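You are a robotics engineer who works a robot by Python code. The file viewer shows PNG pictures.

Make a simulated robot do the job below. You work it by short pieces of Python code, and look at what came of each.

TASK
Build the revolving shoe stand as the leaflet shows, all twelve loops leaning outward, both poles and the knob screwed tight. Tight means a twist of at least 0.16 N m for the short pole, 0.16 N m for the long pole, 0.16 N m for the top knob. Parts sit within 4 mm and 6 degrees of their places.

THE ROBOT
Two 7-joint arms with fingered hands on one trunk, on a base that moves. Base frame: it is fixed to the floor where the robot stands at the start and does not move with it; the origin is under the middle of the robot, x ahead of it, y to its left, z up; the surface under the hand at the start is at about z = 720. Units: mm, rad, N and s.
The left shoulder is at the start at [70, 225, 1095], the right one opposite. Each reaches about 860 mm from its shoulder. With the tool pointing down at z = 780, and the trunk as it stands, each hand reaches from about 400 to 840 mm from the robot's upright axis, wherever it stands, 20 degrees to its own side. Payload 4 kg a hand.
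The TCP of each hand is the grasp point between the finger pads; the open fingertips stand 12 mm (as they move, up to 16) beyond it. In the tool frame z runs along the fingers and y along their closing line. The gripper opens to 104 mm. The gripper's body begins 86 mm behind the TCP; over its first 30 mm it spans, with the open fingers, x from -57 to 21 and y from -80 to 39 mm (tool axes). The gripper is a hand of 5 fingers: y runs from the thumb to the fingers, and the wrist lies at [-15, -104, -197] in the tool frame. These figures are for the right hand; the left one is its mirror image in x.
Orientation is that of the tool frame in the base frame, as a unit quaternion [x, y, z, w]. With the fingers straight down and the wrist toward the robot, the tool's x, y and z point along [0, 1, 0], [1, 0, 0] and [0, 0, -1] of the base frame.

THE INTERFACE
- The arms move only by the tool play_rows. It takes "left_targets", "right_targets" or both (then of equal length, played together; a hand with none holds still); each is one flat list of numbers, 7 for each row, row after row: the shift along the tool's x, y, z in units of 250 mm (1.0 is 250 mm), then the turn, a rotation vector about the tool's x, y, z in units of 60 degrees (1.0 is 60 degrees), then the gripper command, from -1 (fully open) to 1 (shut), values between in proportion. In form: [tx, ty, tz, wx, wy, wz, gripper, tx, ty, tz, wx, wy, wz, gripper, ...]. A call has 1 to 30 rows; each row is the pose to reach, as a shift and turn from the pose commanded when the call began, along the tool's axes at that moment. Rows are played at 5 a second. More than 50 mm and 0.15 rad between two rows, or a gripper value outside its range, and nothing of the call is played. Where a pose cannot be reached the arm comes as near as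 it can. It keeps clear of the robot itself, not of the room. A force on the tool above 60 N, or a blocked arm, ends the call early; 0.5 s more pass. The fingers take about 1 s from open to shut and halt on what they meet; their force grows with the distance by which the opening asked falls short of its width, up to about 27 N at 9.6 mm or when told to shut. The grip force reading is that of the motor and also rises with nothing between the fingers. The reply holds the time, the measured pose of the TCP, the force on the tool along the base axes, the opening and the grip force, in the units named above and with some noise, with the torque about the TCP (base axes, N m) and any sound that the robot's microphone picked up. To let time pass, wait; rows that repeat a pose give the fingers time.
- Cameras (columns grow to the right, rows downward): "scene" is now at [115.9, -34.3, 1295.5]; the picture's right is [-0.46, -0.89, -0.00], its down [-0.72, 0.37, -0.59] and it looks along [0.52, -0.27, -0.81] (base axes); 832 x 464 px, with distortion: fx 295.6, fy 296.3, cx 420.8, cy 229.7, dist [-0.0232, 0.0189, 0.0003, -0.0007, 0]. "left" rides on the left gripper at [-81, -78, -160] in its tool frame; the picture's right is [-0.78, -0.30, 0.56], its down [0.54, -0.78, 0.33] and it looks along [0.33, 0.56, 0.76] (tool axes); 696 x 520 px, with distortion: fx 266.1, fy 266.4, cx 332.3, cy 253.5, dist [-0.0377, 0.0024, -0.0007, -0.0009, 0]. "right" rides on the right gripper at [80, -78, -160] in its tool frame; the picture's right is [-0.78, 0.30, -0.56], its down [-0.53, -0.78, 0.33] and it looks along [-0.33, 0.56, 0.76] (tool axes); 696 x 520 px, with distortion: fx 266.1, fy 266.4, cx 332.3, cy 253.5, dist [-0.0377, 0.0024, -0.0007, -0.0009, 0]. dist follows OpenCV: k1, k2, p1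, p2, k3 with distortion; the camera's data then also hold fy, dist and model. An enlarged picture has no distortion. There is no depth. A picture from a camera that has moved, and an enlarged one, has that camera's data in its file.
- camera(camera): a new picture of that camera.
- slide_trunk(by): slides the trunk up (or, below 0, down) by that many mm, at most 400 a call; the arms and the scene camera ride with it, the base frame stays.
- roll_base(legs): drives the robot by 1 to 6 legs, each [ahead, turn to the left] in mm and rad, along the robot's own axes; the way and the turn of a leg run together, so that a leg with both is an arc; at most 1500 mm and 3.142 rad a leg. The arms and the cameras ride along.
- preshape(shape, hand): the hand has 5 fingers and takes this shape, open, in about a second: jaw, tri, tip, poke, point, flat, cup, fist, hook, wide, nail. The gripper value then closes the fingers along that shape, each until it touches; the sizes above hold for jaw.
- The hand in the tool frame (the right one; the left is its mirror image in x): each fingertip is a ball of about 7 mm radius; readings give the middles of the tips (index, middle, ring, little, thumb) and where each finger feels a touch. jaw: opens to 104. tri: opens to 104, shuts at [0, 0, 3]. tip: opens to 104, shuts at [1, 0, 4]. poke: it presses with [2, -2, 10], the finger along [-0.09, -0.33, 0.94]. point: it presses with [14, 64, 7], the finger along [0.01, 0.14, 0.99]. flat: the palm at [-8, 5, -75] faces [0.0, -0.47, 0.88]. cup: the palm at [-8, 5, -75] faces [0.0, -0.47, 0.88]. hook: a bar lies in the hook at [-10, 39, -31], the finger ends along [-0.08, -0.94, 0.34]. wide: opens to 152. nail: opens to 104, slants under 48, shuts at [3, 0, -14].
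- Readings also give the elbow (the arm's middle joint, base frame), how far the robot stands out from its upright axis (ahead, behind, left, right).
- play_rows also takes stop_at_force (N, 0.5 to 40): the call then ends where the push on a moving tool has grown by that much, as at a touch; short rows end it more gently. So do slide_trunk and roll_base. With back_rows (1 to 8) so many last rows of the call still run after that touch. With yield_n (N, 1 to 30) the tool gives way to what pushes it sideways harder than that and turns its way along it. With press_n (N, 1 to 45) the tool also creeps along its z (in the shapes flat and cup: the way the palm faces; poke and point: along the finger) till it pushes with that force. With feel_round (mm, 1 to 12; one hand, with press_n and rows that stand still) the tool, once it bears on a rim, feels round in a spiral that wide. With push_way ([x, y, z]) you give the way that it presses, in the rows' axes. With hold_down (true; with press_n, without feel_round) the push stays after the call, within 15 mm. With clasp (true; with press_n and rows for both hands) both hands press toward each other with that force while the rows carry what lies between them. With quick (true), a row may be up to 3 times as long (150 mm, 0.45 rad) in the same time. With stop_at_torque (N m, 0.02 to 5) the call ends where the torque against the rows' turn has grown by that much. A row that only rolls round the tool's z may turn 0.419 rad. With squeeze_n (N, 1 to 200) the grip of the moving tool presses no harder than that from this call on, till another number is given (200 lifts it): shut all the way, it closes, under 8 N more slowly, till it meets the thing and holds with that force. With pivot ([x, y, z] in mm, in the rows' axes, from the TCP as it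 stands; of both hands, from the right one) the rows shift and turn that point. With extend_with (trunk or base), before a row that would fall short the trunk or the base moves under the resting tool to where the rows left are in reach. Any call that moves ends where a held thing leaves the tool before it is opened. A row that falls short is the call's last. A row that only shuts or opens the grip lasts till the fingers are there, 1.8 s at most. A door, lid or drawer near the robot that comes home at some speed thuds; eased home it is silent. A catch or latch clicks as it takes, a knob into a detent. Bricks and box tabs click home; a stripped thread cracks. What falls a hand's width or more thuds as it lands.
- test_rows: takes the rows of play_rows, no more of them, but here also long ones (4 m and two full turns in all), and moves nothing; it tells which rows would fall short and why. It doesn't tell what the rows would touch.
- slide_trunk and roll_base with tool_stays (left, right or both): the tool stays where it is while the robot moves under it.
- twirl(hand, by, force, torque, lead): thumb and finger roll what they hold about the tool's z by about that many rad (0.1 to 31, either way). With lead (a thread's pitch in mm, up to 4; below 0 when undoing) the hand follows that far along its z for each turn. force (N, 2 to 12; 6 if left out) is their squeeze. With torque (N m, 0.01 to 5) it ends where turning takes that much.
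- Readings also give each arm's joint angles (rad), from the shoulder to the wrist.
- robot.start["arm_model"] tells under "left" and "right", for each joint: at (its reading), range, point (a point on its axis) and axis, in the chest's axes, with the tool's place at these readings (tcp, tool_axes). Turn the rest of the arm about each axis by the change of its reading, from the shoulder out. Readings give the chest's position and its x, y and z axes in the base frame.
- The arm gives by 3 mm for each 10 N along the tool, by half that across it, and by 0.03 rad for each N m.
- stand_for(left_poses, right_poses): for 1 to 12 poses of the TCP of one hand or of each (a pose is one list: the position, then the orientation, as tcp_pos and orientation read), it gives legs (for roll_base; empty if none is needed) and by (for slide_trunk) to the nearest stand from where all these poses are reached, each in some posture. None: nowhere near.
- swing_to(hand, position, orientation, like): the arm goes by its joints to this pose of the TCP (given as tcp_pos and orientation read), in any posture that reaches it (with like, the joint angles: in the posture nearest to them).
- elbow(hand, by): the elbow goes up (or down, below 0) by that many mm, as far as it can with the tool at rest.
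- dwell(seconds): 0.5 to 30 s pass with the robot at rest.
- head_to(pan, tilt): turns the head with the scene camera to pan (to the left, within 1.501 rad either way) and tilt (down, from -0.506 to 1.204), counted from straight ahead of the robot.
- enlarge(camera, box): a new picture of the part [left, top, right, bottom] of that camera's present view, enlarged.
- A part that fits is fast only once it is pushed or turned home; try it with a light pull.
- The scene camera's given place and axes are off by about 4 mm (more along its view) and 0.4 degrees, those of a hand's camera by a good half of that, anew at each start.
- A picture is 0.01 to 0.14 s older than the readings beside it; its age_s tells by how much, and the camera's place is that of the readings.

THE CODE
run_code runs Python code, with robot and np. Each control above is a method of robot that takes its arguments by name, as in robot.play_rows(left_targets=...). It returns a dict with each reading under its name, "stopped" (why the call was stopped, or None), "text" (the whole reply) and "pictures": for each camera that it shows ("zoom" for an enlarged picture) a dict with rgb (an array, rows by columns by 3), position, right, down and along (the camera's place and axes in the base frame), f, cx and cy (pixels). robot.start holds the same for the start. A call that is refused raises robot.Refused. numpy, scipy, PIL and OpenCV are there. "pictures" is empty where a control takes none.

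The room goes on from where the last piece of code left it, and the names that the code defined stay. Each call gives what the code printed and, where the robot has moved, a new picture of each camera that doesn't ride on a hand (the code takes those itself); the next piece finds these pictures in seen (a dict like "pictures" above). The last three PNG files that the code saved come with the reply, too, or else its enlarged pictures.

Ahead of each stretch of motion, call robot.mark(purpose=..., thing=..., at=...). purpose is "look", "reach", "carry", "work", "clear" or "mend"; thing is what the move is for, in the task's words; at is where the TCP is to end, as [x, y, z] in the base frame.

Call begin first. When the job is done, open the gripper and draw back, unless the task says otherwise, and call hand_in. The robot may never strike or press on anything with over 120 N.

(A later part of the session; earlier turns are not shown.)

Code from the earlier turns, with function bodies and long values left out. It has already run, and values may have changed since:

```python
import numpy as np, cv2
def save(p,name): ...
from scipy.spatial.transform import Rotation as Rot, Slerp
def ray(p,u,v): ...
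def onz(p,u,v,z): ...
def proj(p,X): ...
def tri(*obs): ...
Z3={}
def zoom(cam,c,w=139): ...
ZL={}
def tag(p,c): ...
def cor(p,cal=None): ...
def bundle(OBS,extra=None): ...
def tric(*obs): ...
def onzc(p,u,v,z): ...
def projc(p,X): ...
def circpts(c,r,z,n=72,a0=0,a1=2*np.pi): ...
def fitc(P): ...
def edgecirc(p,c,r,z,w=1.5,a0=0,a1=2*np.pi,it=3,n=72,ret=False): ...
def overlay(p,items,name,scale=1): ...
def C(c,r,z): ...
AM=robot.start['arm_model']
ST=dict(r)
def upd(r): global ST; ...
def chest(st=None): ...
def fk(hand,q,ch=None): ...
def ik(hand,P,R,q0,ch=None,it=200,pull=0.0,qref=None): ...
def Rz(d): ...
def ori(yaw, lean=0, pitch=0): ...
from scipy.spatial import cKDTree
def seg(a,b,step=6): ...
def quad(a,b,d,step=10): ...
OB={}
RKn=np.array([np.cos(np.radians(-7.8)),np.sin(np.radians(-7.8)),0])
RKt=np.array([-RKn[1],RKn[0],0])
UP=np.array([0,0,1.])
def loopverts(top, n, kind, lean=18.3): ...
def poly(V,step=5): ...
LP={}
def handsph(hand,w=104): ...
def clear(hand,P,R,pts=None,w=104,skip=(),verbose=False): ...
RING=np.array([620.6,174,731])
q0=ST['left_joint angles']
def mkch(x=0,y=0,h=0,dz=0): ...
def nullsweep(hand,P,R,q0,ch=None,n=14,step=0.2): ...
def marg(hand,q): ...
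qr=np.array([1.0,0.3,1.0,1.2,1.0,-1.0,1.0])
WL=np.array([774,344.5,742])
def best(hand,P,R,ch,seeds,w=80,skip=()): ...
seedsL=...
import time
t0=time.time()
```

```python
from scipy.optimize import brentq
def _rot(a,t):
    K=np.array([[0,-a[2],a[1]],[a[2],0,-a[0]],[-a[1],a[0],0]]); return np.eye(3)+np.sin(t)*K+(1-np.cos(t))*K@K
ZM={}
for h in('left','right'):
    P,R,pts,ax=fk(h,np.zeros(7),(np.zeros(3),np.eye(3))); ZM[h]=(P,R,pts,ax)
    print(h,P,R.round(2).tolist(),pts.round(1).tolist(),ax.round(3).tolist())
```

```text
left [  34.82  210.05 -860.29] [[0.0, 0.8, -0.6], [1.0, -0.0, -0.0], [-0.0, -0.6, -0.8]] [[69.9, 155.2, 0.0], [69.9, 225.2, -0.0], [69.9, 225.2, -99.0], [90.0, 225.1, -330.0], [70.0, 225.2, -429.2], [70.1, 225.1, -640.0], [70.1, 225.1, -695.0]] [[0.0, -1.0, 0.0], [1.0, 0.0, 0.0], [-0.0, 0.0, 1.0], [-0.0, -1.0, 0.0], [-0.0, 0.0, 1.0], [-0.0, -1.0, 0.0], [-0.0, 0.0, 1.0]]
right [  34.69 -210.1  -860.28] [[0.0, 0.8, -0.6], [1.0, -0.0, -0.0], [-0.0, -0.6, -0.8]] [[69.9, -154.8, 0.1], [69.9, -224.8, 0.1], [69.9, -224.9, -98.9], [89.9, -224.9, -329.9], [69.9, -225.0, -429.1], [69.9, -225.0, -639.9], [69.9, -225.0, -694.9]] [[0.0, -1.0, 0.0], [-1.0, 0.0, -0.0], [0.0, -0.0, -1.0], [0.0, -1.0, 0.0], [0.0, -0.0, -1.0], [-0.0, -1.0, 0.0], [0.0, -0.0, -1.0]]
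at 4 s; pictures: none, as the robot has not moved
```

```python
import warnings; warnings.filterwarnings('ignore')
RT0=np.array([[0,.8,-.6],[1,0,0],[0,-.6,-.8]])
EX,EY,EZ=np.eye(3)
def vq4(q4): return np.array([20,0,-330.])+_rot(-EY,q4)@np.array([-20,0,-310.])
def wrap(a): return (a+np.pi)%(2*np.pi)-np.pi
def aik(hand,P,R,ch=None,sw=np.radians(np.arange(-180,180,10)),m=0.03):
    cp,cR=ch or chest(); s=1 if hand=='left' else -1
    Pl=cR.T@(P-cp); Rl=cR.T@R; R7=Rl@RT0.T
    W=Pl-R7@np.array([-35.2,-15*s,-220.3]); S=np.array([70,225*s,0.]); D=W-S; d=np.linalg.norm(D)
    if d>np.linalg.norm(vq4(0.15)) or d<np.linalg.norm(vq4(2.51)): return []
    q4=brentq(lambda a:np.linalg.norm(vq4(a))-d,0.15,2.51); v=vq4(q4)/d; u=D/d
    F0=np.stack([v,EY,np.cross(v,EY)],1)
    a=np.cross(u,EZ); a/=np.linalg.norm(a); rg=np.array(AM[hand]['range']); out=[]
    for t in sw:
        b=_rot(u,t)@a; R3=np.stack([u,b,np.cross(u,b)],1)@F0.T
        e=Rot.from_matrix(R3).as_euler('YXZ'); R4=R3@_rot(-EY,q4); g=Rot.from_matrix(R4.T@R7).as_euler('ZYZ')
        for e1 in(e,wrap(np.array([e[0]+np.pi,np.pi-e[1],e[2]+np.pi]))):
            for g1 in(g,wrap(np.array([g[0]+np.pi,-g[1],g[2]+np.pi]))):
                q=np.array([-e1[0],s*e1[1],s*e1[2],q4,s*g1[0],-g1[1],s*g1[2]])
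                if (q>rg[:,0]+m).all() and (q<rg[:,1]-m).all():
                    pts=np.zeros((7,3)); pts[1]=S; pts[3]=S+R3@[20,0,-330.]; pts[5]=W
                    out.append((q,pts@cR.T+cp,np.degrees(t)))
    return out
def best(hand,P,R,ch=None,w=80,skip=(),sgn=None):
    res=[]; seen_t={}
    for q,pts,t in aik(hand,P,R,ch):
        if sgn and q[5]*sgn<0: continue
        if t not in seen_t: seen_t[t]=clear(hand,P,R,pts,w,skip)[0]
        c=seen_t[t]; res.append((min(c[0],50)+min(marg(hand,q),0.3)*100-0.05*(pts[3][2]-pts[1][2]),c,q,pts[3]))
    return max(res,key=lambda t:t[0]) if res else None
R=Rot.from_quat(ST['left_orientation']).as_matrix()
print([ (q,p[3]) for q,p,t in aik('left',np.array(ST['left_tcp_pos']),R) if abs(p[3][2]-1257)<15])
for h in(0,-25,-40):
  for nm,P in(('ring',RING+[0,0,8]),('wheel',WL)):
    for yaw,lean in((0,0),(20,0),(40,0),(60,0),(20,15),(40,15),(60,15),(-60,0),(-90,0)):
        b=best('left',P,ori(yaw,lean),mkch(h=h),sgn=1)
        if b: print(h,nm,yaw,lean,(b[1],b[2],b[3].round()))
```

```text
[(array([ 2.1 ,  0.03, -2.08,  1.52,  1.47, -1.06,  1.55]), array([ 360.26,  218.05, 1254.1 ])), (array([ 2.1 ,  0.03, -2.08,  1.52, -1.67,  1.06, -1.59]), array([ 360.26,  218.05, 1254.1 ]))]
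0 ring 0 0 ((-43, 'leaflet', 'fore'), array([ 0.95,  0.65, -1.16,  1.6 , -2.56,  1.17, -2.19]), array([298., 409., 942.]))
0 ring 20 0 ((-25, 'leaflet', 'fore'), array([ 0.46, -0.19, -0.02,  1.57,  2.74,  1.43, -2.81]), array([232., 161., 814.]))
0 ring 40 0 ((3, 'leaflet', 'fore'), array([ 0.51, -0.23, -0.07,  1.48,  2.52,  1.53, -2.44]), array([243., 149., 823.]))
0 ring 60 0 ((21, 'leaflet', 'fore'), array([ 0.59, -0.26, -0.08,  1.33,  2.37,  1.66, -2.09]), array([264., 139., 841.]))
0 ring 20 15 ((6, 'leaflet', 'fore'), array([ 0.54, -0.13, -0.22,  1.44,  2.61,  1.55, -2.74]), array([254., 177., 824.]))
0 ring 40 15 ((29, 'leaflet', 'fore'), array([ 0.62, -0.27, -0.09,  1.26,  2.33,  1.62, -2.48]), array([271., 134., 848.]))
0 ring 60 15 ((30, 'leaflet', 'fore'), array([ 0.76, -0.29, -0.06,  1.03,  2.27,  1.76, -2.14]), array([301., 130., 878.]))
0 ring -60 0 ((-44, 'leaflet', 'fore'), array([ 0.67,  0.26, -0.22,  1.28, -2.29,  1.48,  2.29]), array([284., 304., 855.]))
0 ring -90 0 ((-47, 'leaflet', 'fore'), array([ 0.86,  0.22, -0.25,  0.93, -2.15,  1.68,  1.74]), array([328., 292., 899.]))
0 wheel 0 0 ((-48, 'leaflet', 'fore'), array([1.23, 0.03, 1.11, 0.42, 2.45, 0.86, 2.59]), array([383., 253., 991.]))
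0 wheel 20 0 ((-46, 'leaflet', 'fore'), array([ 1.21,  0.39, -1.15,  0.52, -2.32,  0.86, -2.54]), array([365., 334., 993.]))
0 wheel 40 0 ((-47, 'leaflet', 'fore'), array([ 1.17,  0.04,  0.39,  0.35,  2.42,  0.96, -2.47]), array([380., 245., 982.]))
0 wheel 20 15 ((-46, 'leaflet', 'fore'), array([ 1.36, -0.02,  1.94,  0.22,  0.78,  0.71, -2.8 ]), array([ 391.,  236., 1018.]))
-25 ring 0 0 ((-44, 'leaflet', 'fore'), array([ 0.08,  1.06, -0.25,  1.95, -2.62,  1.23, -2.18]), array([308., 419., 930.]))
-25 ring 20 0 ((-20, 'leaflet', 'fore'), array([ 0.27, -0.05,  0.47,  1.95,  2.81,  1.53, -2.95]), array([250., 125., 781.]))
-25 ring 40 0 ((11, 'leaflet', 'fore'), array([ 0.3 , -0.05,  0.39,  1.89,  2.57,  1.61, -2.59]), array([260., 116., 785.]))
-25 ring 60 0 ((43, 'leaflet', 'fore'), array([ 0.42, -0.17,  0.45,  1.77,  2.26,  1.64, -2.35]), array([275.,  68., 804.]))
-25 ring 20 15 ((12, 'leaflet', 'fore'), array([ 0.27,  0.07,  0.24,  1.86,  2.64,  1.64, -2.86]), array([268., 154., 783.]))
-25 ring 40 15 ((36, 'shortpole', 'cam'), array([ 0.4 , -0.05,  0.31,  1.73,  2.35,  1.7 , -2.66]), array([286., 103., 798.]))
-25 ring 60 15 ((53, 'shortpole', 'cam'), array([ 0.54, -0.14,  0.43,  1.56,  2.1 ,  1.76, -2.43]), array([310.,  63., 823.]))
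-25 ring -60 0 ((-28, 'leaflet', 'fore'), array([ 1.67, -0.01,  2.19,  1.66,  2.02,  1.4 ,  0.73]), array([ 463.,   47., 1115.]))
-25 ring -90 0 ((-3, 'leaflet', 'cam'), array([1.63, 0.07, 2.17, 1.41, 1.74, 1.55, 0.49]), array([ 473.,   72., 1103.]))
-25 wheel 0 0 ((2, 'leaflet', 'fore'), array([1.66, 0.38, 2.28, 1.11, 1.91, 0.69, 1.7 ]), array([ 489.,  171., 1107.]))
-25 wheel 20 0 ((9, 'leaflet', 'fore'), array([1.67, 0.29, 2.28, 1.17, 1.82, 0.47, 2.09]), array([ 487.,  142., 1112.]))
-25 wheel 40 0 ((8, 'leaflet', 'fore'), array([1.59, 0.18, 2.16, 1.14, 1.44, 0.41, 2.91]), array([ 482.,  107., 1089.]))
-25 wheel 60 0 ((20, 'leaflet', 'fore'), array([ 1.63,  0.22,  2.3 ,  1.02,  0.5 ,  0.46, -2.28]), array([ 484.,  119., 1100.]))
-25 wheel 20 15 ((18, 'leaflet', 'fore'), array([1.65, 0.21, 2.29, 1.13, 1.23, 0.27, 2.58]), array([ 484.,  116., 1107.]))
-25 wheel 40 15 ((18, 'leaflet', 'fore'), array([ 1.61,  0.22,  2.3 ,  0.96,  0.39,  0.46, -2.59]), array([ 484.,  118., 1093.]))
-25 wheel 60 15 ((3, 'leaflet', 'fore'), array([ 1.52,  0.3 ,  2.32,  0.66,  0.19,  0.85, -2.12]), array([ 486.,  144., 1065.]))
-40 ring 0 0 ((-29, 'leaflet', 'fore'), array([ 1.32, -0.14,  1.92,  2.07,  2.64,  1.25,  1.65]), array([ 423.,  -99., 1008.]))
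-40 ring 20 0 ((-16, 'leaflet', 'wrist'), array([ 0.57, -0.24,  1.21,  2.09,  2.7 ,  1.39,  2.77]), array([298., -36., 825.]))
-40 ring 40 0 ((16, 'leaflet', 'wrist'), array([ 0.21, -0.01,  0.76,  2.04,  2.64,  1.61, -2.71]), array([269.,  80., 775.]))
-40 ring 60 0 ((49, 'leaflet', 'wrist'), array([ 0.36, -0.09,  0.79,  1.95,  2.32,  1.63, -2.48]), array([288.,  31., 791.]))
-40 ring 20 15 ((30, 'leaflet', 'wrist'), array([ 0.56, -0.29,  1.07,  2.02,  2.4 ,  1.29,  2.81]), array([285., -46., 827.]))
-40 ring 40 15 ((36, 'shortpole', 'cam'), array([ 0.29,  0.02,  0.65,  1.91,  2.39,  1.69, -2.77]), array([293.,  71., 783.]))
-40 ring 60 15 ((53, 'shortpole', 'cam'), array([ 0.55, -0.13,  0.86,  1.77,  2.01,  1.62, -2.63]), array([321., -10., 820.]))
-40 ring -60 0 ((-19, 'leaflet', 'cam'), array([1.45, 0.22, 1.99, 1.76, 2.2 , 1.7 , 0.7 ]), array([ 497.,   -6., 1048.]))
-40 ring -90 0 ((-3, 'leaflet', 'cam'), array([1.55, 0.34, 2.05, 1.53, 1.8 , 1.7 , 0.34]), array([ 514.,   30., 1078.]))
-40 wheel 0 0 ((21, 'leaflet', 'fore'), array([1.71, 0.71, 2.22, 1.22, 1.98, 0.78, 1.52]), array([ 528.,  147., 1116.]))
-40 wheel 20 0 ((30, 'leaflet', 'fore'), array([1.72, 0.62, 2.22, 1.29, 2.  , 0.54, 1.81]), array([ 528.,  117., 1122.]))
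-40 wheel 40 0 ((41, 'leaflet', 'fore'), array([1.72, 0.55, 2.23, 1.29, 1.68, 0.33, 2.45]), array([ 526.,   94., 1122.]))
-40 wheel 60 0 ((50, 'leaflet', 'fore'), array([ 1.69,  0.52,  2.25,  1.2 ,  0.76,  0.33, -2.61]), array([ 525.,   83., 1115.]))
-40 wheel 20 15 ((43, 'leaflet', 'fore'), array([1.71, 0.52, 2.24, 1.29, 1.77, 0.29, 1.95]), array([ 525.,   85., 1120.]))
-40 wheel 40 15 ((56, 'leaflet', 'fore'), array([ 1.75,  0.57,  2.37,  1.16,  0.18,  0.27, -2.58]), array([ 526.,   99., 1129.]))
-40 wheel 60 15 ((49, 'leaflet', 'fore'), array([ 1.61,  0.54,  2.29,  0.95,  0.24,  0.64, -2.24]), array([ 527.,   92., 1092.]))
at 4 s; pictures: none, as the robot has not moved
```

```python
for h in(15,30,45,60):
  for nm,P in(('ring',RING+[0,0,8]),('wheel',WL)):
    for yaw,lean,pitch in((45,0,0),(60,0,0),(75,0,0),(90,0,0),(45,0,-15),(60,0,-15),(60,-15,0)):
      for dz in (0,):
        b=best('right',P,ori(yaw,lean,pitch),mkch(h=h,dz=dz),sgn=-1)
        if b: print(h,nm,yaw,lean,pitch,(b[1],b[2],b[3].round()))
```

```text
15 ring 45 0 0 ((-14, 'leaflet', 'cam'), array([ 0.72, -0.02, -0.54,  1.25,  0.34, -1.24,  0.02]), array([ 345., -123.,  859.]))
15 ring 60 0 0 ((15, 'leaflet', 'cam'), array([ 0.72, -0.09, -0.36,  1.17,  0.42, -1.28, -0.4 ]), array([ 339., -103.,  861.]))
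15 ring 75 0 0 ((47, 'leaflet', 'cam'), array([ 0.79, -0.09, -0.33,  1.05,  0.59, -1.33, -0.71]), array([ 355., -100.,  877.]))
15 ring 90 0 0 ((74, 'shortpole', 'fore'), array([ 0.89, -0.1 , -0.3 ,  0.87,  0.71, -1.39, -1.01]), array([373., -92., 902.]))
15 ring 45 0 -15 ((11, 'T1', 'upper'), array([ 0.52, -0.04, -0.4 ,  1.43,  0.26, -1.01, -0.1 ]), array([ 293., -132.,  817.]))
15 ring 60 0 -15 ((51, 'leaflet', 'cam'), array([ 1.46,  0.37, -2.03,  1.33,  0.83, -0.23,  0.87]), array([ 453., -216., 1052.]))
15 ring 60 -15 0 ((-5, 'leaflet', 'cam'), array([ 0.69, -0.03, -0.58,  1.3 ,  0.25, -1.22, -0.27]), array([ 336., -120.,  852.]))
30 ring 45 0 0 ((-14, 'leaflet', 'cam'), array([ 0.49, -0.02, -0.05,  1.55,  0.13, -1.41, -0.19]), array([319., -65., 813.]))
30 ring 60 0 0 ((15, 'leaflet', 'cam'), array([ 0.53, -0.  , -0.  ,  1.49,  0.31, -1.45, -0.47]), array([332., -68., 820.]))
30 ring 75 0 0 ((47, 'leaflet', 'cam'), array([ 0.59,  0.02,  0.03,  1.39,  0.46, -1.52, -0.74]), array([350., -67., 831.]))
30 ring 90 0 0 ((73, 'shortpole', 'fore'), array([ 0.66,  0.04,  0.05,  1.26,  0.57, -1.6 , -1.  ]), array([369., -62., 847.]))
30 ring 45 0 -15 ((14, 'leaflet', 'cam'), array([ 0.32, -0.01, -0.03,  1.69,  0.2 , -1.13, -0.23]), array([278., -95., 788.]))
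30 ring 60 0 -15 ((51, 'leaflet', 'cam'), array([ 0.39, -0.1 ,  0.18,  1.61,  0.4 , -1.27, -0.69]), array([282., -62., 798.]))
30 ring 60 -15 0 ((-5, 'leaflet', 'cam'), array([ 0.46, -0.04, -0.09,  1.59,  0.06, -1.37, -0.5 ]), array([306., -64., 808.]))
45 ring 45 0 0 ((-14, 'leaflet', 'cam'), array([ 0.33,  0.09,  0.25,  1.79,  0.16, -1.5 , -0.23]), array([320., -46., 790.]))
45 ring 60 0 0 ((15, 'leaflet', 'cam'), array([ 0.36,  0.12,  0.3 ,  1.73,  0.34, -1.55, -0.49]), array([334., -47., 795.]))
45 ring 75 0 0 ((47, 'leaflet', 'cam'), array([ 0.41,  0.15,  0.33,  1.64,  0.48, -1.63, -0.75]), array([352., -45., 804.]))
45 ring 90 0 0 ((66, 'shortpole', 'fore'), array([ 0.44,  0.3 ,  0.22,  1.53,  0.73, -1.65, -0.89]), array([387., -74., 818.]))
45 ring 45 0 -15 ((14, 'leaflet', 'cam'), array([ 0.16,  0.05,  0.3 ,  1.9 ,  0.25, -1.2 , -0.28]), array([274., -75., 772.]))
45 ring 60 0 -15 ((51, 'leaflet', 'cam'), array([ 0.21,  0.09,  0.38,  1.82,  0.52, -1.3 , -0.59]), array([295., -74., 777.]))
45 ring 60 -15 0 ((-5, 'leaflet', 'cam'), array([ 0.3 ,  0.06,  0.2 ,  1.83,  0.09, -1.45, -0.54]), array([307., -46., 786.]))
45 wheel 45 0 -15 ((51, 'leaflet', 'fore'), array([ 0.93,  0.37, -0.56,  0.78,  0.54, -0.67,  0.15]), array([470.,  -4., 922.]))
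45 wheel 60 0 -15 ((52, 'leaflet', 'fore'), array([ 0.96,  0.29, -0.21,  0.61,  0.78, -0.74, -0.58]), array([464.,  19., 928.]))
45 wheel 60 -15 0 ((2, 'leaflet', 'fore'), array([ 1.28,  0.3 , -1.36,  0.41,  1.18, -0.69, -0.16]), array([ 483.,   52., 1005.]))
60 ring 45 0 0 ((-14, 'leaflet', 'cam'), array([ 0.18,  0.13,  0.63,  1.96,  0.22, -1.57, -0.31]), array([313., -16., 777.]))
60 ring 60 0 0 ((15, 'leaflet', 'cam'), array([ 0.2 ,  0.17,  0.68,  1.89,  0.4 , -1.63, -0.57]), array([329., -16., 781.]))
60 ring 75 0 0 ((47, 'leaflet', 'cam'), array([ 0.16,  0.32,  0.62,  1.81,  0.65, -1.64, -0.69]), array([362., -53., 792.]))
60 ring 90 0 0 ((62, 'shortpole', 'fore'), array([ 0.14,  0.47,  0.53,  1.7 ,  0.89, -1.64, -0.83]), array([396., -83., 811.]))
60 ring 45 0 -15 ((14, 'leaflet', 'cam'), array([ 0.03,  0.03,  0.69,  2.05,  0.35, -1.25, -0.39]), array([262., -40., 766.]))
60 ring 60 0 -15 ((51, 'leaflet', 'cam'), array([ 0.08,  0.08,  0.78,  1.96,  0.6 , -1.39, -0.68]), array([287., -37., 769.]))
60 ring 60 -15 0 ((-5, 'leaflet', 'cam'), array([ 0.15,  0.1 ,  0.57,  2.  ,  0.16, -1.51, -0.62]), array([299., -17., 773.]))
60 wheel 45 0 0 ((51, 'leaflet', 'fore'), array([ 0.91,  0.77, -0.7 ,  0.9 ,  0.85, -0.92,  0.24]), array([523.,  14., 956.]))
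60 wheel 60 0 0 ((52, 'leaflet', 'fore'), array([ 0.9 ,  0.72, -0.51,  0.78,  0.99, -0.95, -0.26]), array([517.,  26., 950.]))
60 wheel 75 0 0 ((51, 'leaflet', 'fore'), array([ 1.1 ,  0.76, -0.97,  0.56,  1.57, -0.89, -0.7 ]), array([531.,  39., 991.]))
60 wheel 45 0 -15 ((51, 'leaflet', 'fore'), array([ 0.56,  0.48,  0.12,  1.14,  0.37, -0.88, -0.04]), array([449.,  22., 858.]))
60 wheel 60 0 -15 ((54, 'leaflet', 'fore'), array([ 0.63,  0.44,  0.29,  1.02,  0.61, -0.96, -0.57]), array([452.,  39., 867.]))
60 wheel 60 -15 0 ((49, 'leaflet', 'fore'), array([ 1.18,  0.88, -1.39,  0.97,  1.04, -0.73,  0.21]), array([ 544.,    9., 1013.]))
at 4 s; pictures: none, as the robot has not moved
```

```python
BOSS=np.array([383.8,9.7,0])
def show(hand,P,R,ch,w=80,skip=(),sg=-1,every=2):
    L=[(q,p,t) for q,p,t in aik(hand,P,R,ch) if q[5]*sg>0 and abs(q[2])<2.3 and q[1]<1.57]
    for q,p,t in L[::every]: print('   ',round(t),q,p[3].round(),clear(hand,P,R,p,w,skip)[:2])
for h in(0,15):
    print('h',h,'ring'); show('right',RING+[0,0,8],ori(75,-5),mkch(h=h))
    print('h',h,'boss'); show('right',BOSS+[0,0,756],ori(45,-5),mkch(h=h))
    print('h',h,'boss top'); show('right',BOSS+[0,0,860],ori(45,0),mkch(h=h))
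```

```text
h 0 ring
    60 [ 1.47 -0.26 -2.17  0.62  2.4  -0.59 -0.79] [ 382. -125. 1051.] [(42, 'leaflet', 'cam'), (99, 'shortpole', 'wrist')]
    80 [ 1.37 -0.21 -1.86  0.62  1.98 -0.68 -0.68] [ 381. -136. 1026.] [(42, 'leaflet', 'cam'), (99, 'shortpole', 'wrist')]
    100 [ 1.27 -0.2  -1.54  0.62  1.62 -0.79 -0.64] [ 375. -140. 1000.] [(42, 'leaflet', 'cam'), (99, 'shortpole', 'wrist')]
    120 [ 1.16 -0.22 -1.23  0.62  1.3  -0.9  -0.66] [ 365. -135.  975.] [(42, 'leaflet', 'cam'), (88, 'T1', 'upper')]
    140 [ 1.07 -0.27 -0.92  0.62  1.   -1.   -0.71] [ 351. -122.  955.] [(42, 'leaflet', 'cam'), (79, 'T1', 'upper')]
    160 [ 1.   -0.34 -0.61  0.62  0.71 -1.08 -0.8 ] [ 337. -103.  941.] [(42, 'leaflet', 'cam'), (80, 'T1', 'upper')]
h 0 boss
    -180 [ 0.05 -0.04 -0.6   2.22  0.04 -1.64 -0.2 ] [ 104. -202.  766.] [(48, 'T1', 'fore'), (103, 'T2', 'fore')]
    -160 [-0.1  -0.3  -0.45  2.22 -0.11 -1.62 -0.52] [  57. -119.  781.] [(96, 'T1', 'fore'), (129, 'leaflet', 'finger')]
    70 [ 1.63  0.36 -2.15  2.22  0.51 -1.01  1.49] [ 385. -325. 1101.] [(95, 'O5', 'fore'), (114, 'T1', 'fore')]
    90 [ 1.32  0.49 -1.85  2.22  0.51 -1.17  1.17] [ 360. -362. 1015.] [(23, 'O5', 'upper'), (75, 'T1', 'fore')]
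    110 [ 0.98  0.52 -1.51  2.22  0.47 -1.32  0.88] [ 317. -372.  930.] [(-9, 'O5', 'upper'), (10, 'T5', 'upper')]
    130 [ 0.64  0.45 -1.18  2.22  0.39 -1.46  0.58] [ 259. -353.  855.] [(-59, 'T2', 'upper'), (-40, 'T1', 'fore')]
    150 [ 0.36  0.3  -0.9   2.22  0.27 -1.56  0.28] [ 195. -307.  800.] [(-27, 'T1', 'fore'), (-26, 'T2', 'upper')]
    170 [ 0.14  0.09 -0.69  2.22  0.12 -1.62 -0.04] [ 133. -241.  770.] [(20, 'T1', 'fore'), (57, 'T2', 'upper')]
h 0 boss top
    50 [ 2.14  0.32 -2.26  2.31  0.81 -0.69  1.63] [ 346. -313. 1254.] [(127, 'leaflet', 'finger'), (190, 'T1', 'thumb')]
    70 [ 1.85  0.48 -1.98  2.31  0.89 -0.94  1.33] [ 362. -361. 1170.] [(127, 'leaflet', 'finger'), (159, 'O5', 'fore')]
    90 [ 1.5   0.56 -1.65  2.31  0.89 -1.19  1.1 ] [ 360. -382. 1073.] [(83, 'O5', 'upper'), (119, 'O3', 'upper')]
    110 [ 1.14  0.53 -1.3   2.31  0.82 -1.44  0.88] [ 341. -374.  977.] [(-2, 'O5', 'upper'), (44, 'T5', 'upper')]
    130 [ 0.83  0.4  -1.    2.31  0.71 -1.67  0.64] [ 306. -337.  892.] [(-20, 'T2', 'upper'), (-6, 'O5', 'upper')]
    150 [ 0.58  0.2  -0.76  2.31  0.53 -1.86  0.37] [ 260. -276.  829.] [(-56, 'T1', 'upper'), (-41, 'T2', 'upper')]
h 15 ring
    -180 [ 0.72 -0.18 -0.2   1.13  0.39 -1.35 -0.79] [331. -79. 865.] [(42, 'leaflet', 'cam'), (64, 'T1', 'upper')]
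    -160 [ 0.71 -0.36  0.1   1.13  0.14 -1.4  -0.98] [307. -32. 874.] [(42, 'leaflet', 'cam'), (96, 'T1', 'upper')]
    70 [ 1.5   0.24 -1.99  1.13  1.78 -0.5  -0.26] [ 454. -174. 1063.] [(42, 'leaflet', 'cam'), (97, 'shortpole', 'fore')]
    90 [ 1.32  0.29 -1.65  1.13  1.47 -0.69 -0.24] [ 446. -190. 1013.] [(42, 'leaflet', 'cam'), (56, 'O1', 'upper')]
    110 [ 1.13  0.27 -1.3   1.13  1.22 -0.87 -0.3 ] [ 429. -189.  962.] [(33, 'O1', 'upper'), (42, 'leaflet', 'cam')]
    130 [ 0.96  0.19 -0.96  1.13  0.99 -1.05 -0.4 ] [ 404. -173.  918.] [(42, 'leaflet', 'cam'), (46, 'O1', 'upper')]
    150 [ 0.83  0.07 -0.64  1.13  0.76 -1.19 -0.54] [ 375. -142.  885.] [(42, 'leaflet', 'cam'), (43, 'T1', 'upper')]
    170 [ 0.75 -0.09 -0.35  1.13  0.52 -1.31 -0.7 ] [ 345. -102.  867.] [(42, 'leaflet', 'cam'), (52, 'T1', 'upper')]
h 15 boss
    -180 [-0.11  0.04 -0.38  2.41  0.02 -1.64 -0.16] [ 112. -210.  764.] [(41, 'T1', 'fore'), (92, 'T2', 'upper')]
    -160 [-0.2  -0.26 -0.24  2.41 -0.11 -1.63 -0.5 ] [  59. -125.  779.] [(94, 'T1', 'fore'), (129, 'leaflet', 'finger')]
    80 [ 1.45  0.72 -2.06  2.41  0.39 -1.21  1.46] [ 426. -332. 1055.] [(62, 'O5', 'fore'), (71, 'O2', 'upper')]
    100 [ 1.03  0.81 -1.62  2.41  0.38 -1.34  1.13] [ 384. -363.  969.] [(-23, 'O5', 'upper'), (34, 'O2', 'upper')]
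    120 [ 0.59  0.75 -1.16  2.41  0.33 -1.46  0.82] [ 323. -365.  888.] [(-29, 'O5', 'upper'), (-18, 'T5', 'upper')]
    140 [ 0.26  0.57 -0.8   2.41  0.25 -1.55  0.5 ] [ 252. -338.  822.] [(-52, 'T1', 'fore'), (-52, 'T2', 'upper')]
    160 [ 0.04  0.32 -0.55  2.41  0.14 -1.62  0.17] [ 179. -284.  779.] [(-18, 'T1', 'fore'), (-5, 'T2', 'upper')]
h 15 boss top
at 4 s; pictures: none, as the robot has not moved
```

```python
def zonaxis(p,u,v,c):
    o,d=ray(cor(p),u,v); s=((np.array(c[:2])-o[:2])@d[:2])/(d[:2]@d[:2]); X=o+s*d
    return X[2],np.linalg.norm(X[:2]-c[:2])
SP=np.array([654,-46.4])
zs=tag(zoom('scene',(391,190),80),'scene'); zl=tag(zoom('left',(368,282),90),'left')
def rings(c,prof): return [C(c,r,z) for r,z in prof]
prof=[(12,743),(12,805),(8,805),(8,837),(5,837),(5,852)]
overlay(zs,rings(SP,prof),'a.png'); overlay(zl,rings(SP,prof),'b.png')
LPo=np.array([710,-70.8])
for nm,uv in dict(sh=(281,164),jt=(199,92),top=(146,56)).items(): print(nm,zonaxis(ZL['long'],*uv,LPo))
for nm,uv in dict(sh=(232,187),jt=(227,120),top=(222,90),bot=(242,284)).items(): print(nm,zonaxis(Z3['tray'],*uv,SP))
overlay(ZL['long'],rings(LPo,[(12,743),(12,945),(8,945),(8,977),(5,977),(5,992)]),'c.png')
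```

```text
sh (np.float64(981.0189743951415), np.float64(0.16003999329678556))
jt (np.float64(1014.8845563153429), np.float64(1.0377554642257527))
top (np.float64(1031.673543456228), np.float64(0.5036849000518178))
sh (np.float64(801.0769498175864), np.float64(0.16297683031758461))
jt (np.float64(837.2189563204053), np.float64(1.0054042991358725))
top (np.float64(852.6182453287984), np.float64(0.29584283222023855))
bot (np.float64(743.0219679325501), np.float64(0.013319305830106898))
at 4 s; pictures: a.png, b.png, c.png
```

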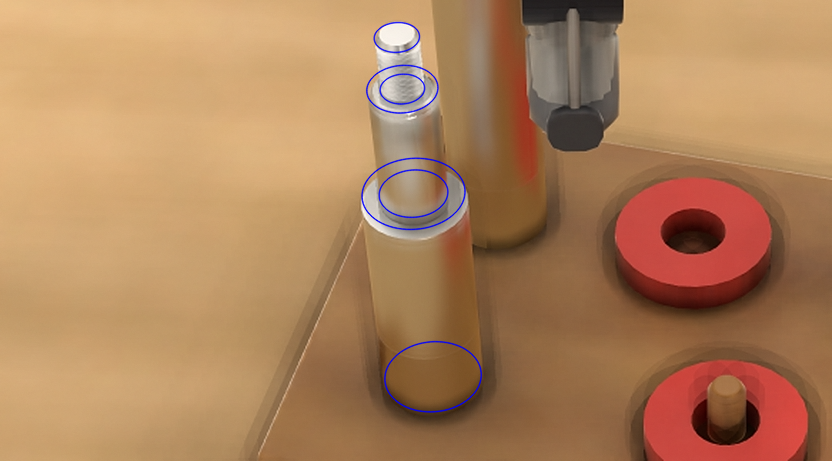

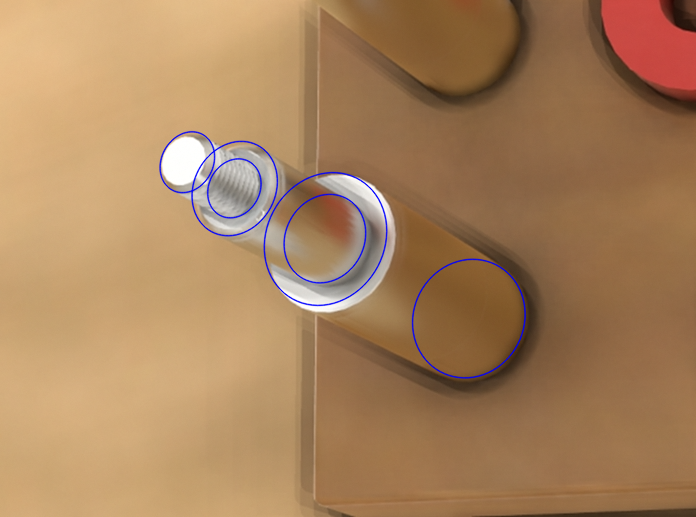

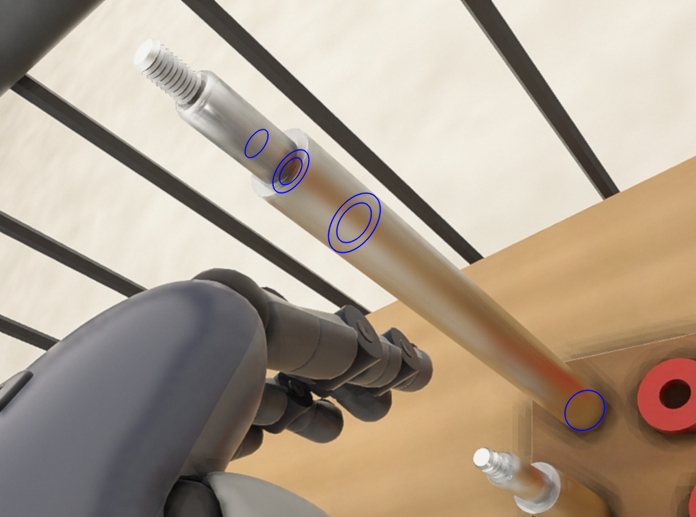

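```python
OB['longpole']=seg((710,-71,743),(710,-71,1032))
GR={'left':-1.0,'right':-1.0}
def g_of(w): return float(np.clip(1-2*w/104,-1,1))
def pose(h,st=None):
    st=st or ST; return np.array(st[h+'_tcp_pos'],float),Rot.from_quat(st[h+'_orientation']).as_matrix()
def path(P0_,R0,g0,keys,v=42,w=0.125,blend=40,n=None,ease=True):
    """keys: (P,R,g[,blend]); corner-rounded, eased rows as absolute poses"""
    K=[(np.array(P0_,float),R0,g0,0)]
    for k in keys:
        K.append((np.array(k[0],float),K[-1][1] if k[1] is None else k[1],K[-1][2] if k[2] is None else k[2],k[3] if len(k)>3 else blend))
    L=[max(np.linalg.norm(b[0]-a[0]),np.linalg.norm(Rot.from_matrix(a[1].T@b[1]).as_rotvec())*v/w,1e-3) for a,b in zip(K,K[1:])]
    S=np.r_[0,np.cumsum(L)]; sl=Slerp(S,Rot.from_matrix([k[1] for k in K])); Ps=np.array([k[0] for k in K]); gs=[k[2] for k in K]
    lin=lambda s:np.array([np.interp(s,S,Ps[:,j]) for j in range(3)])
    def at(s):
        P=lin(s); R=sl(s).as_matrix()
        for i in range(1,len(K)-1):
            b=min(K[i][3],L[i-1]/2,L[i]/2)
            if b>0 and abs(s-S[i])<b:
                t=(s-S[i]+b)/(2*b); P=(1-t)**2*lin(S[i]-b)+2*t*(1-t)*Ps[i]+t*t*lin(S[i]+b)
                Rm=Rot.from_matrix(K[i][1]); ra=(Rm.inv()*sl(S[i]-b)).as_rotvec(); rb=(Rm.inv()*sl(min(S[i]+b,S[-1]))).as_rotvec()
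                R=(Rm*Rot.from_rotvec((1-t)**2*ra+t*t*rb)).as_matrix()
        return P,R,float(np.interp(s,S,gs))
    if n is None:
        n=1
        while True:
            ws=np.array([min(1,(i+1)/3,(n-i)/3.5) for i in range(n)]) if ease else np.ones(n)
            if S[-1]*ws.max()/ws.sum()<=v: break
            n+=1
    ws=np.array([min(1,(i+1)/3,(n-i)/3.5) for i in range(n)]) if ease else np.ones(n)
    ss=np.minimum(np.cumsum(ws)/ws.sum()*S[-1],S[-1])
    return [at(s) for s in ss]
def torows(P,R,rows):
    out=[]
    for p,r,g in rows: out+=list(R.T@(p-P)/250)+list(Rot.from_matrix(R.T@r).as_rotvec()/(np.pi/3))+[float(np.clip(g,-1,1))]
    return [float(x) for x in out]
def brief(r,hands=('left','right')):
    if r.get('stopped'): print('STOPPED:',r['stopped'])
    known=('clock','left_','right_','trunk travel','robot x','stands out','chest','head pan')
    for l in r['text'].split('\n'):
        if l and not l.startswith(known): print('  !',l)
    for h in hands:
        P,R=pose(h,r); yaw=np.degrees(np.arctan2(R[1,1],R[0,1]))
        print(h,'t',r['clock'],P,'yaw %.1f'%yaw,'z',R[:,2].round(3).tolist(),'F',r[h+'_contact_force'],'T',r[h+'_wrist_torque'],'w',r[h+'_width'],'f',r[h+'_finger_force'],'\n    q',r[h+'_joint angles'],'elb',r[h+'_elbow'],'chest',r['chest position'])
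        for k in r:
            if k.startswith(h) and k[len(h)+1:] not in('tcp_pos','orientation','contact_force','wrist_torque','width','finger_force','shape','fingertips','joint angles','elbow'): print('   ',k,r[k])
def play(rowsd,quiet=False,**kw):
    n=max(len(v) for v in rowsd.values())
    for h in rowsd: rowsd[h]=list(rowsd[h])+[rowsd[h][-1]]*(n-len(rowsd[h]))
    nc=int(np.ceil(n/30)); m=int(np.ceil(n/nc))
    for i in range(0,n,m):
        a={h+'_targets':torows(*pose(h),v[i:i+m]) for h,v in rowsd.items()}
        r=upd(robot.play_rows(**a,**kw))
        for h,v in rowsd.items(): GR[h]=v[min(i+m,n)-1][2]
        if r['stopped']: break
    if not quiet: brief(r,list(rowsd))
    return r
def plan(h,keys,**kw): return path(*pose(h),GR[h],keys,**kw)
def test(h,rows):
    k=int(np.ceil(len(rows)/30)); rr=rows[::-1][::k][::-1]
    r=robot.test_rows(**{h+'_targets':torows(*pose(h),rr)}); print(r['text'][:700]); return r
def sim(h,rows,skip=(),ch=None,q=None,every=2):
    q=np.array(ST[h+'_joint angles'] if q is None else q)
    for i,(p,r,g) in enumerate(rows):
        q,e,er,pts=ik(h,p,r,q,ch)
        if i%every==0 or i==len(rows)-1: print(i,p.round(),'e%.0f'%e,q,pts[3].round(),clear(h,p,r,pts,52*(1-g),skip)[:2])
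    return q
Rsp=ori(40)
rows=plan('left',[((640,-40,915),ori(33),g_of(50)),((654,-46.4,880),Rsp,g_of(44))])
sim('left',rows+path(*rows[-1],[((654,-46.4,822),None,None)]),skip=('shortpole',),every=1)
test('left',rows)
```

```text
0 [582. -64. 948.] e0 [ 2.11  0.01 -2.1   1.5  -1.66  1.07 -1.57] [ 360.  213. 1255.] [(49, 'longpole', 'finger'), (179, 'O1', 'thumb')]
1 [591. -60. 943.] e0 [ 2.09 -0.01 -2.11  1.46 -1.65  1.1  -1.52] [ 362.  205. 1250.] [(43, 'longpole', 'finger'), (181, 'O1', 'thumb')]
2 [604. -55. 935.] e0 [ 2.07 -0.05 -2.13  1.38 -1.62  1.15 -1.46] [ 365.  192. 1242.] [(37, 'longpole', 'finger'), (183, 'O1', 'cam')]
3 [617. -49. 928.] e0 [ 2.04 -0.09 -2.15  1.29 -1.6   1.2  -1.41] [ 368.  180. 1232.] [(34, 'longpole', 'finger'), (182, 'leaflet', 'fore')]
4 [631. -44. 920.] e0 [ 2.   -0.13 -2.17  1.19 -1.57  1.25 -1.37] [ 371.  166. 1219.] [(34, 'longpole', 'finger'), (176, 'leaflet', 'fore')]
5 [642. -42. 908.] e0 [ 1.95 -0.18 -2.19  1.08 -1.55  1.3  -1.33] [ 374.  152. 1202.] [(32, 'longpole', 'body'), (167, 'leaflet', 'fore')]
6 [650. -45. 890.] e0 [ 1.89 -0.22 -2.22  0.97 -1.54  1.32 -1.31] [ 377.  136. 1182.] [(26, 'longpole', 'body'), (157, 'leaflet', 'fore')]
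7 [654. -46. 880.] e0 [ 1.85 -0.25 -2.23  0.91 -1.54  1.33 -1.31] [ 377.  128. 1171.] [(22, 'longpole', 'body'), (151, 'leaflet', 'fore')]
8 [654. -46. 849.] e0 [ 1.8  -0.26 -2.26  0.9  -1.56  1.3  -1.28] [ 380.  124. 1153.] [(22, 'longpole', 'body'), (136, 'leaflet', 'fore')]
9 [654. -46. 822.] e0 [ 1.75 -0.28 -2.28  0.87 -1.58  1.27 -1.26] [ 382.  120. 1136.] [(22, 'longpole', 'body'), (123, 'leaflet', 'fore')]
every row is in reach
left fingertips at the last pose, as now bent (base frame): [[702.0, -15.0, 878.0], [692.0, -1.0, 877.0], [682.0, 12.0, 881.0], [670.0, 22.0, 900.0], [609.0, -85.0, 879.0]]
at 4 s; pictures: scene
```

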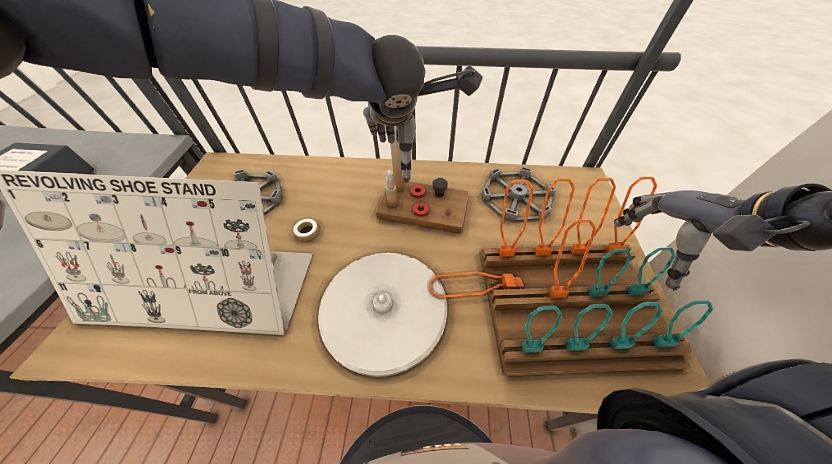

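```python
robot.mark(purpose='reach',thing='short pole',at=[654,-46.4,822])
r=upd(robot.preshape(shape='tip',hand='left')); print(r['left_fingertips'],r['left_width'])
rows=plan('left',[((640,-40,915),ori(33),g_of(50)),((654,-46.4,872),Rsp,g_of(40))])
r=play({'left':rows}); print(r['left_fingertips'])
def cam(c): return tag(robot.camera(camera=c)['pictures'][c],c)
def zat(c,X,w):
    p=cam(c); return tag(zoom(c,projc(p,X),w),c)
def tips(h,st=None):
    st=st or ST; P,R=pose(h,st); return np.array(st[h+'_fingertips'])@R.T+P
def ball(p,X,r=7):
    q=cor(p); d=X-q['position']; d/=np.linalg.norm(d); a=np.cross(d,q['right']); a/=np.linalg.norm(a); b=np.cross(d,a); t=np.linspace(0,2*np.pi,37)
    return X+r*(np.cos(t)[:,None]*a+np.sin(t)[:,None]*b)
prof=[(12,743),(12,802),(8,802),(8,837),(5,837),(5,852.5)]
a=zat('left',[654,-46,850],260); overlay(a,rings(SP,prof)+[ball(a,t) for t in tips('left')],'a.png')
b=zat('scene',[654,-46,865],139); overlay(b,rings(SP,prof)+[ball(b,t) for t in tips('left')],'b.png')
```

```text
[[0.1, 58.9, 1.9], [9.9, -3.3, -45.7], [25.9, -7.4, -52.7], [37.0, -9.6, -56.2], [-0.4, -58.8, 1.8]] 97.8
  ! left joints allow a turn about the tool's z of: [1.396, -0.349]
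left t 7.6 [653.6 -47.4 874.5] yaw 40.2 z [-0.003, -0.001, -1.0] F [-0.8, 1.7, -0.1] T [0.01, 0.04, 0.01] w 41.2 f 0.0 
    q [1.686, -0.176, -1.892, 0.897, -1.901, 1.51, -1.335] elb [390.4, 151.5, 1127.3] chest [1.1, 0.2, 1094.8]
    left joints allow a turn about the tool's z of [1.396, -0.349]
[[-1.2, 27.6, 3.8], [8.7, -4.5, -47.1], [25.2, -7.0, -55.4], [36.4, -7.6, -62.8], [0.2, -29.2, 2.6]]
at 8 s; pictures: scene, a.png, b.png
```

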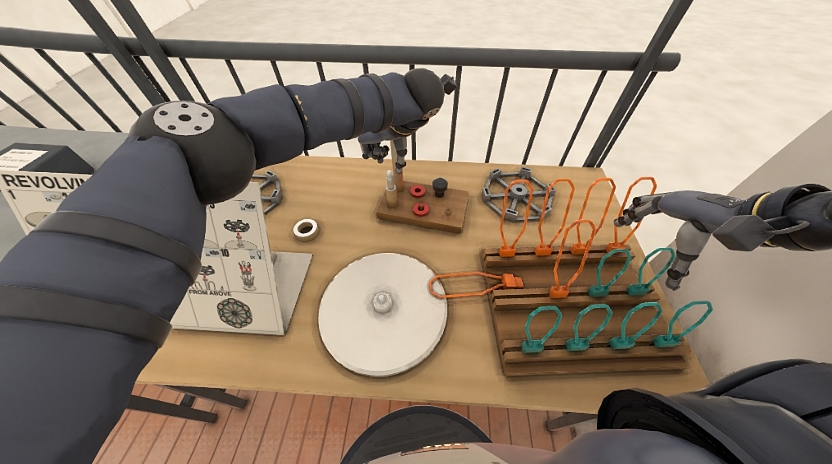

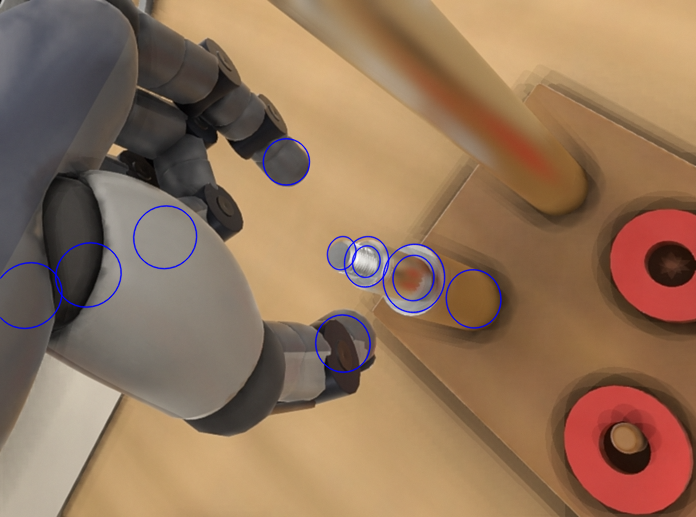

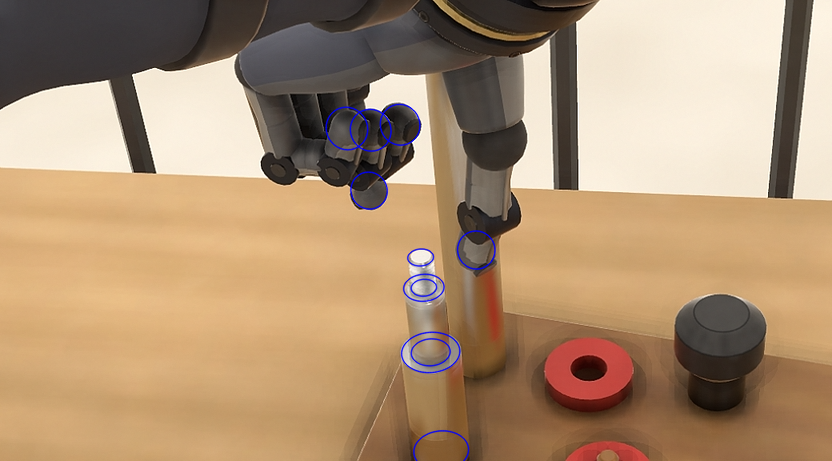

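```python
rows=plan('left',[((654.2,-46.2,828),Rsp,g_of(34))],v=25)
r=play({'left':rows}); print(r['left_fingertips'])
print(tips('left')[[0,4]].mean(0))
```

```text
! left joints allow a turn about the tool's z of: [1.396, -0.349]
left t 8.7 [653.4 -46.6 828.6] yaw 39.9 z [-0.002, 0.001, -1.0] F [0.2, -0.3, 0.3] T [-0.03, -0.03, 0.01] w 34.6 f 0.0 
    q [1.543, -0.169, -1.794, 0.871, -2.084, 1.518, -1.333] elb [392.6, 149.7, 1081.1] chest [0.8, 0.1, 1094.4]
    left_touch [None, [3.9, 4.8, -25.4], None, None, None]
    left joints allow a turn about the tool's z of [1.396, -0.349]
[[0.1, 23.7, 4.2], [8.7, -4.5, -47.1], [25.2, -7.0, -55.4], [37.1, -7.8, -61.4], [0.2, -25.5, 3.3]]
[652.61 -47.06 824.85]
at 9 s; pictures: scene
```

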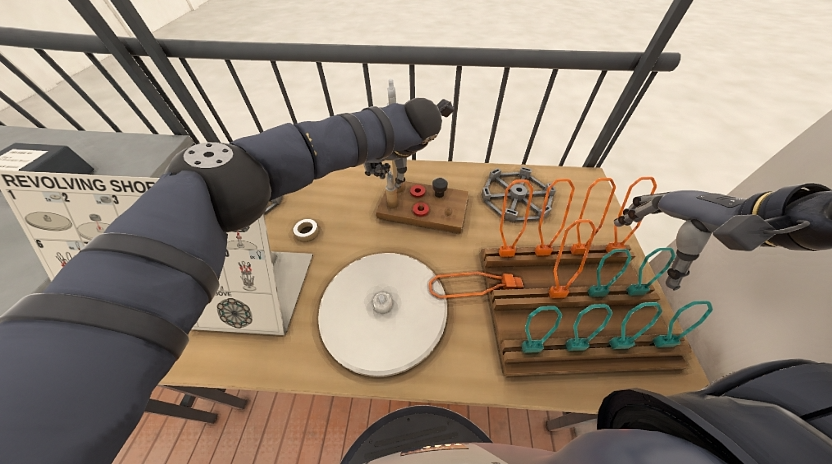

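```python
P=np.array([654.6,-46.0,832.0])
r=play({'left':[(P,Rsp,g_of(26)),(P,Rsp,g_of(22)),(P,Rsp,1.0),(P,Rsp,1.0)]}); print(r['left_fingertips'])
print(tips('left')[[0,4]].mean(0))
a=zat('left',[654,-46,815],200); overlay(a,rings(SP,prof)+[ball(a,t) for t in tips('left')[[0,4]]],'a.png')
b=zat('scene',[654,-46,810],139); overlay(b,rings(SP,prof)+[ball(b,t) for t in tips('left')[[0,4]]],'b.png')
```

```text
! left joints allow a turn about the tool's z of: [1.396, -0.349]
left t 10.5 [655.3 -44.1 831.4] yaw 39.9 z [0.008, -0.002, -1.0] F [-0.1, -1.1, 0.8] T [-0.02, -0.04, 0.03] w 14.9 f 27.2 
    q [1.527, -0.159, -1.754, 0.883, -2.133, 1.534, -1.337] elb [395.1, 154.2, 1076.9] chest [0.3, -0.8, 1096.5]
    left_mean force [0.08, 0.07, 0.19]
    left_touch [[-0.3, 8.4, 3.0], None, None, None, [1.5, -7.9, 2.4]]
    left joints allow a turn about the tool's z of [1.396, -0.349]
[[-1.2, 10.8, 4.0], [8.6, -2.9, -57.0], [24.5, -5.6, -63.8], [36.5, -7.2, -69.9], [0.1, -11.6, 1.9]]
[655.37 -44.78 828.45]
at 10 s; pictures: scene, a.png, b.png
```

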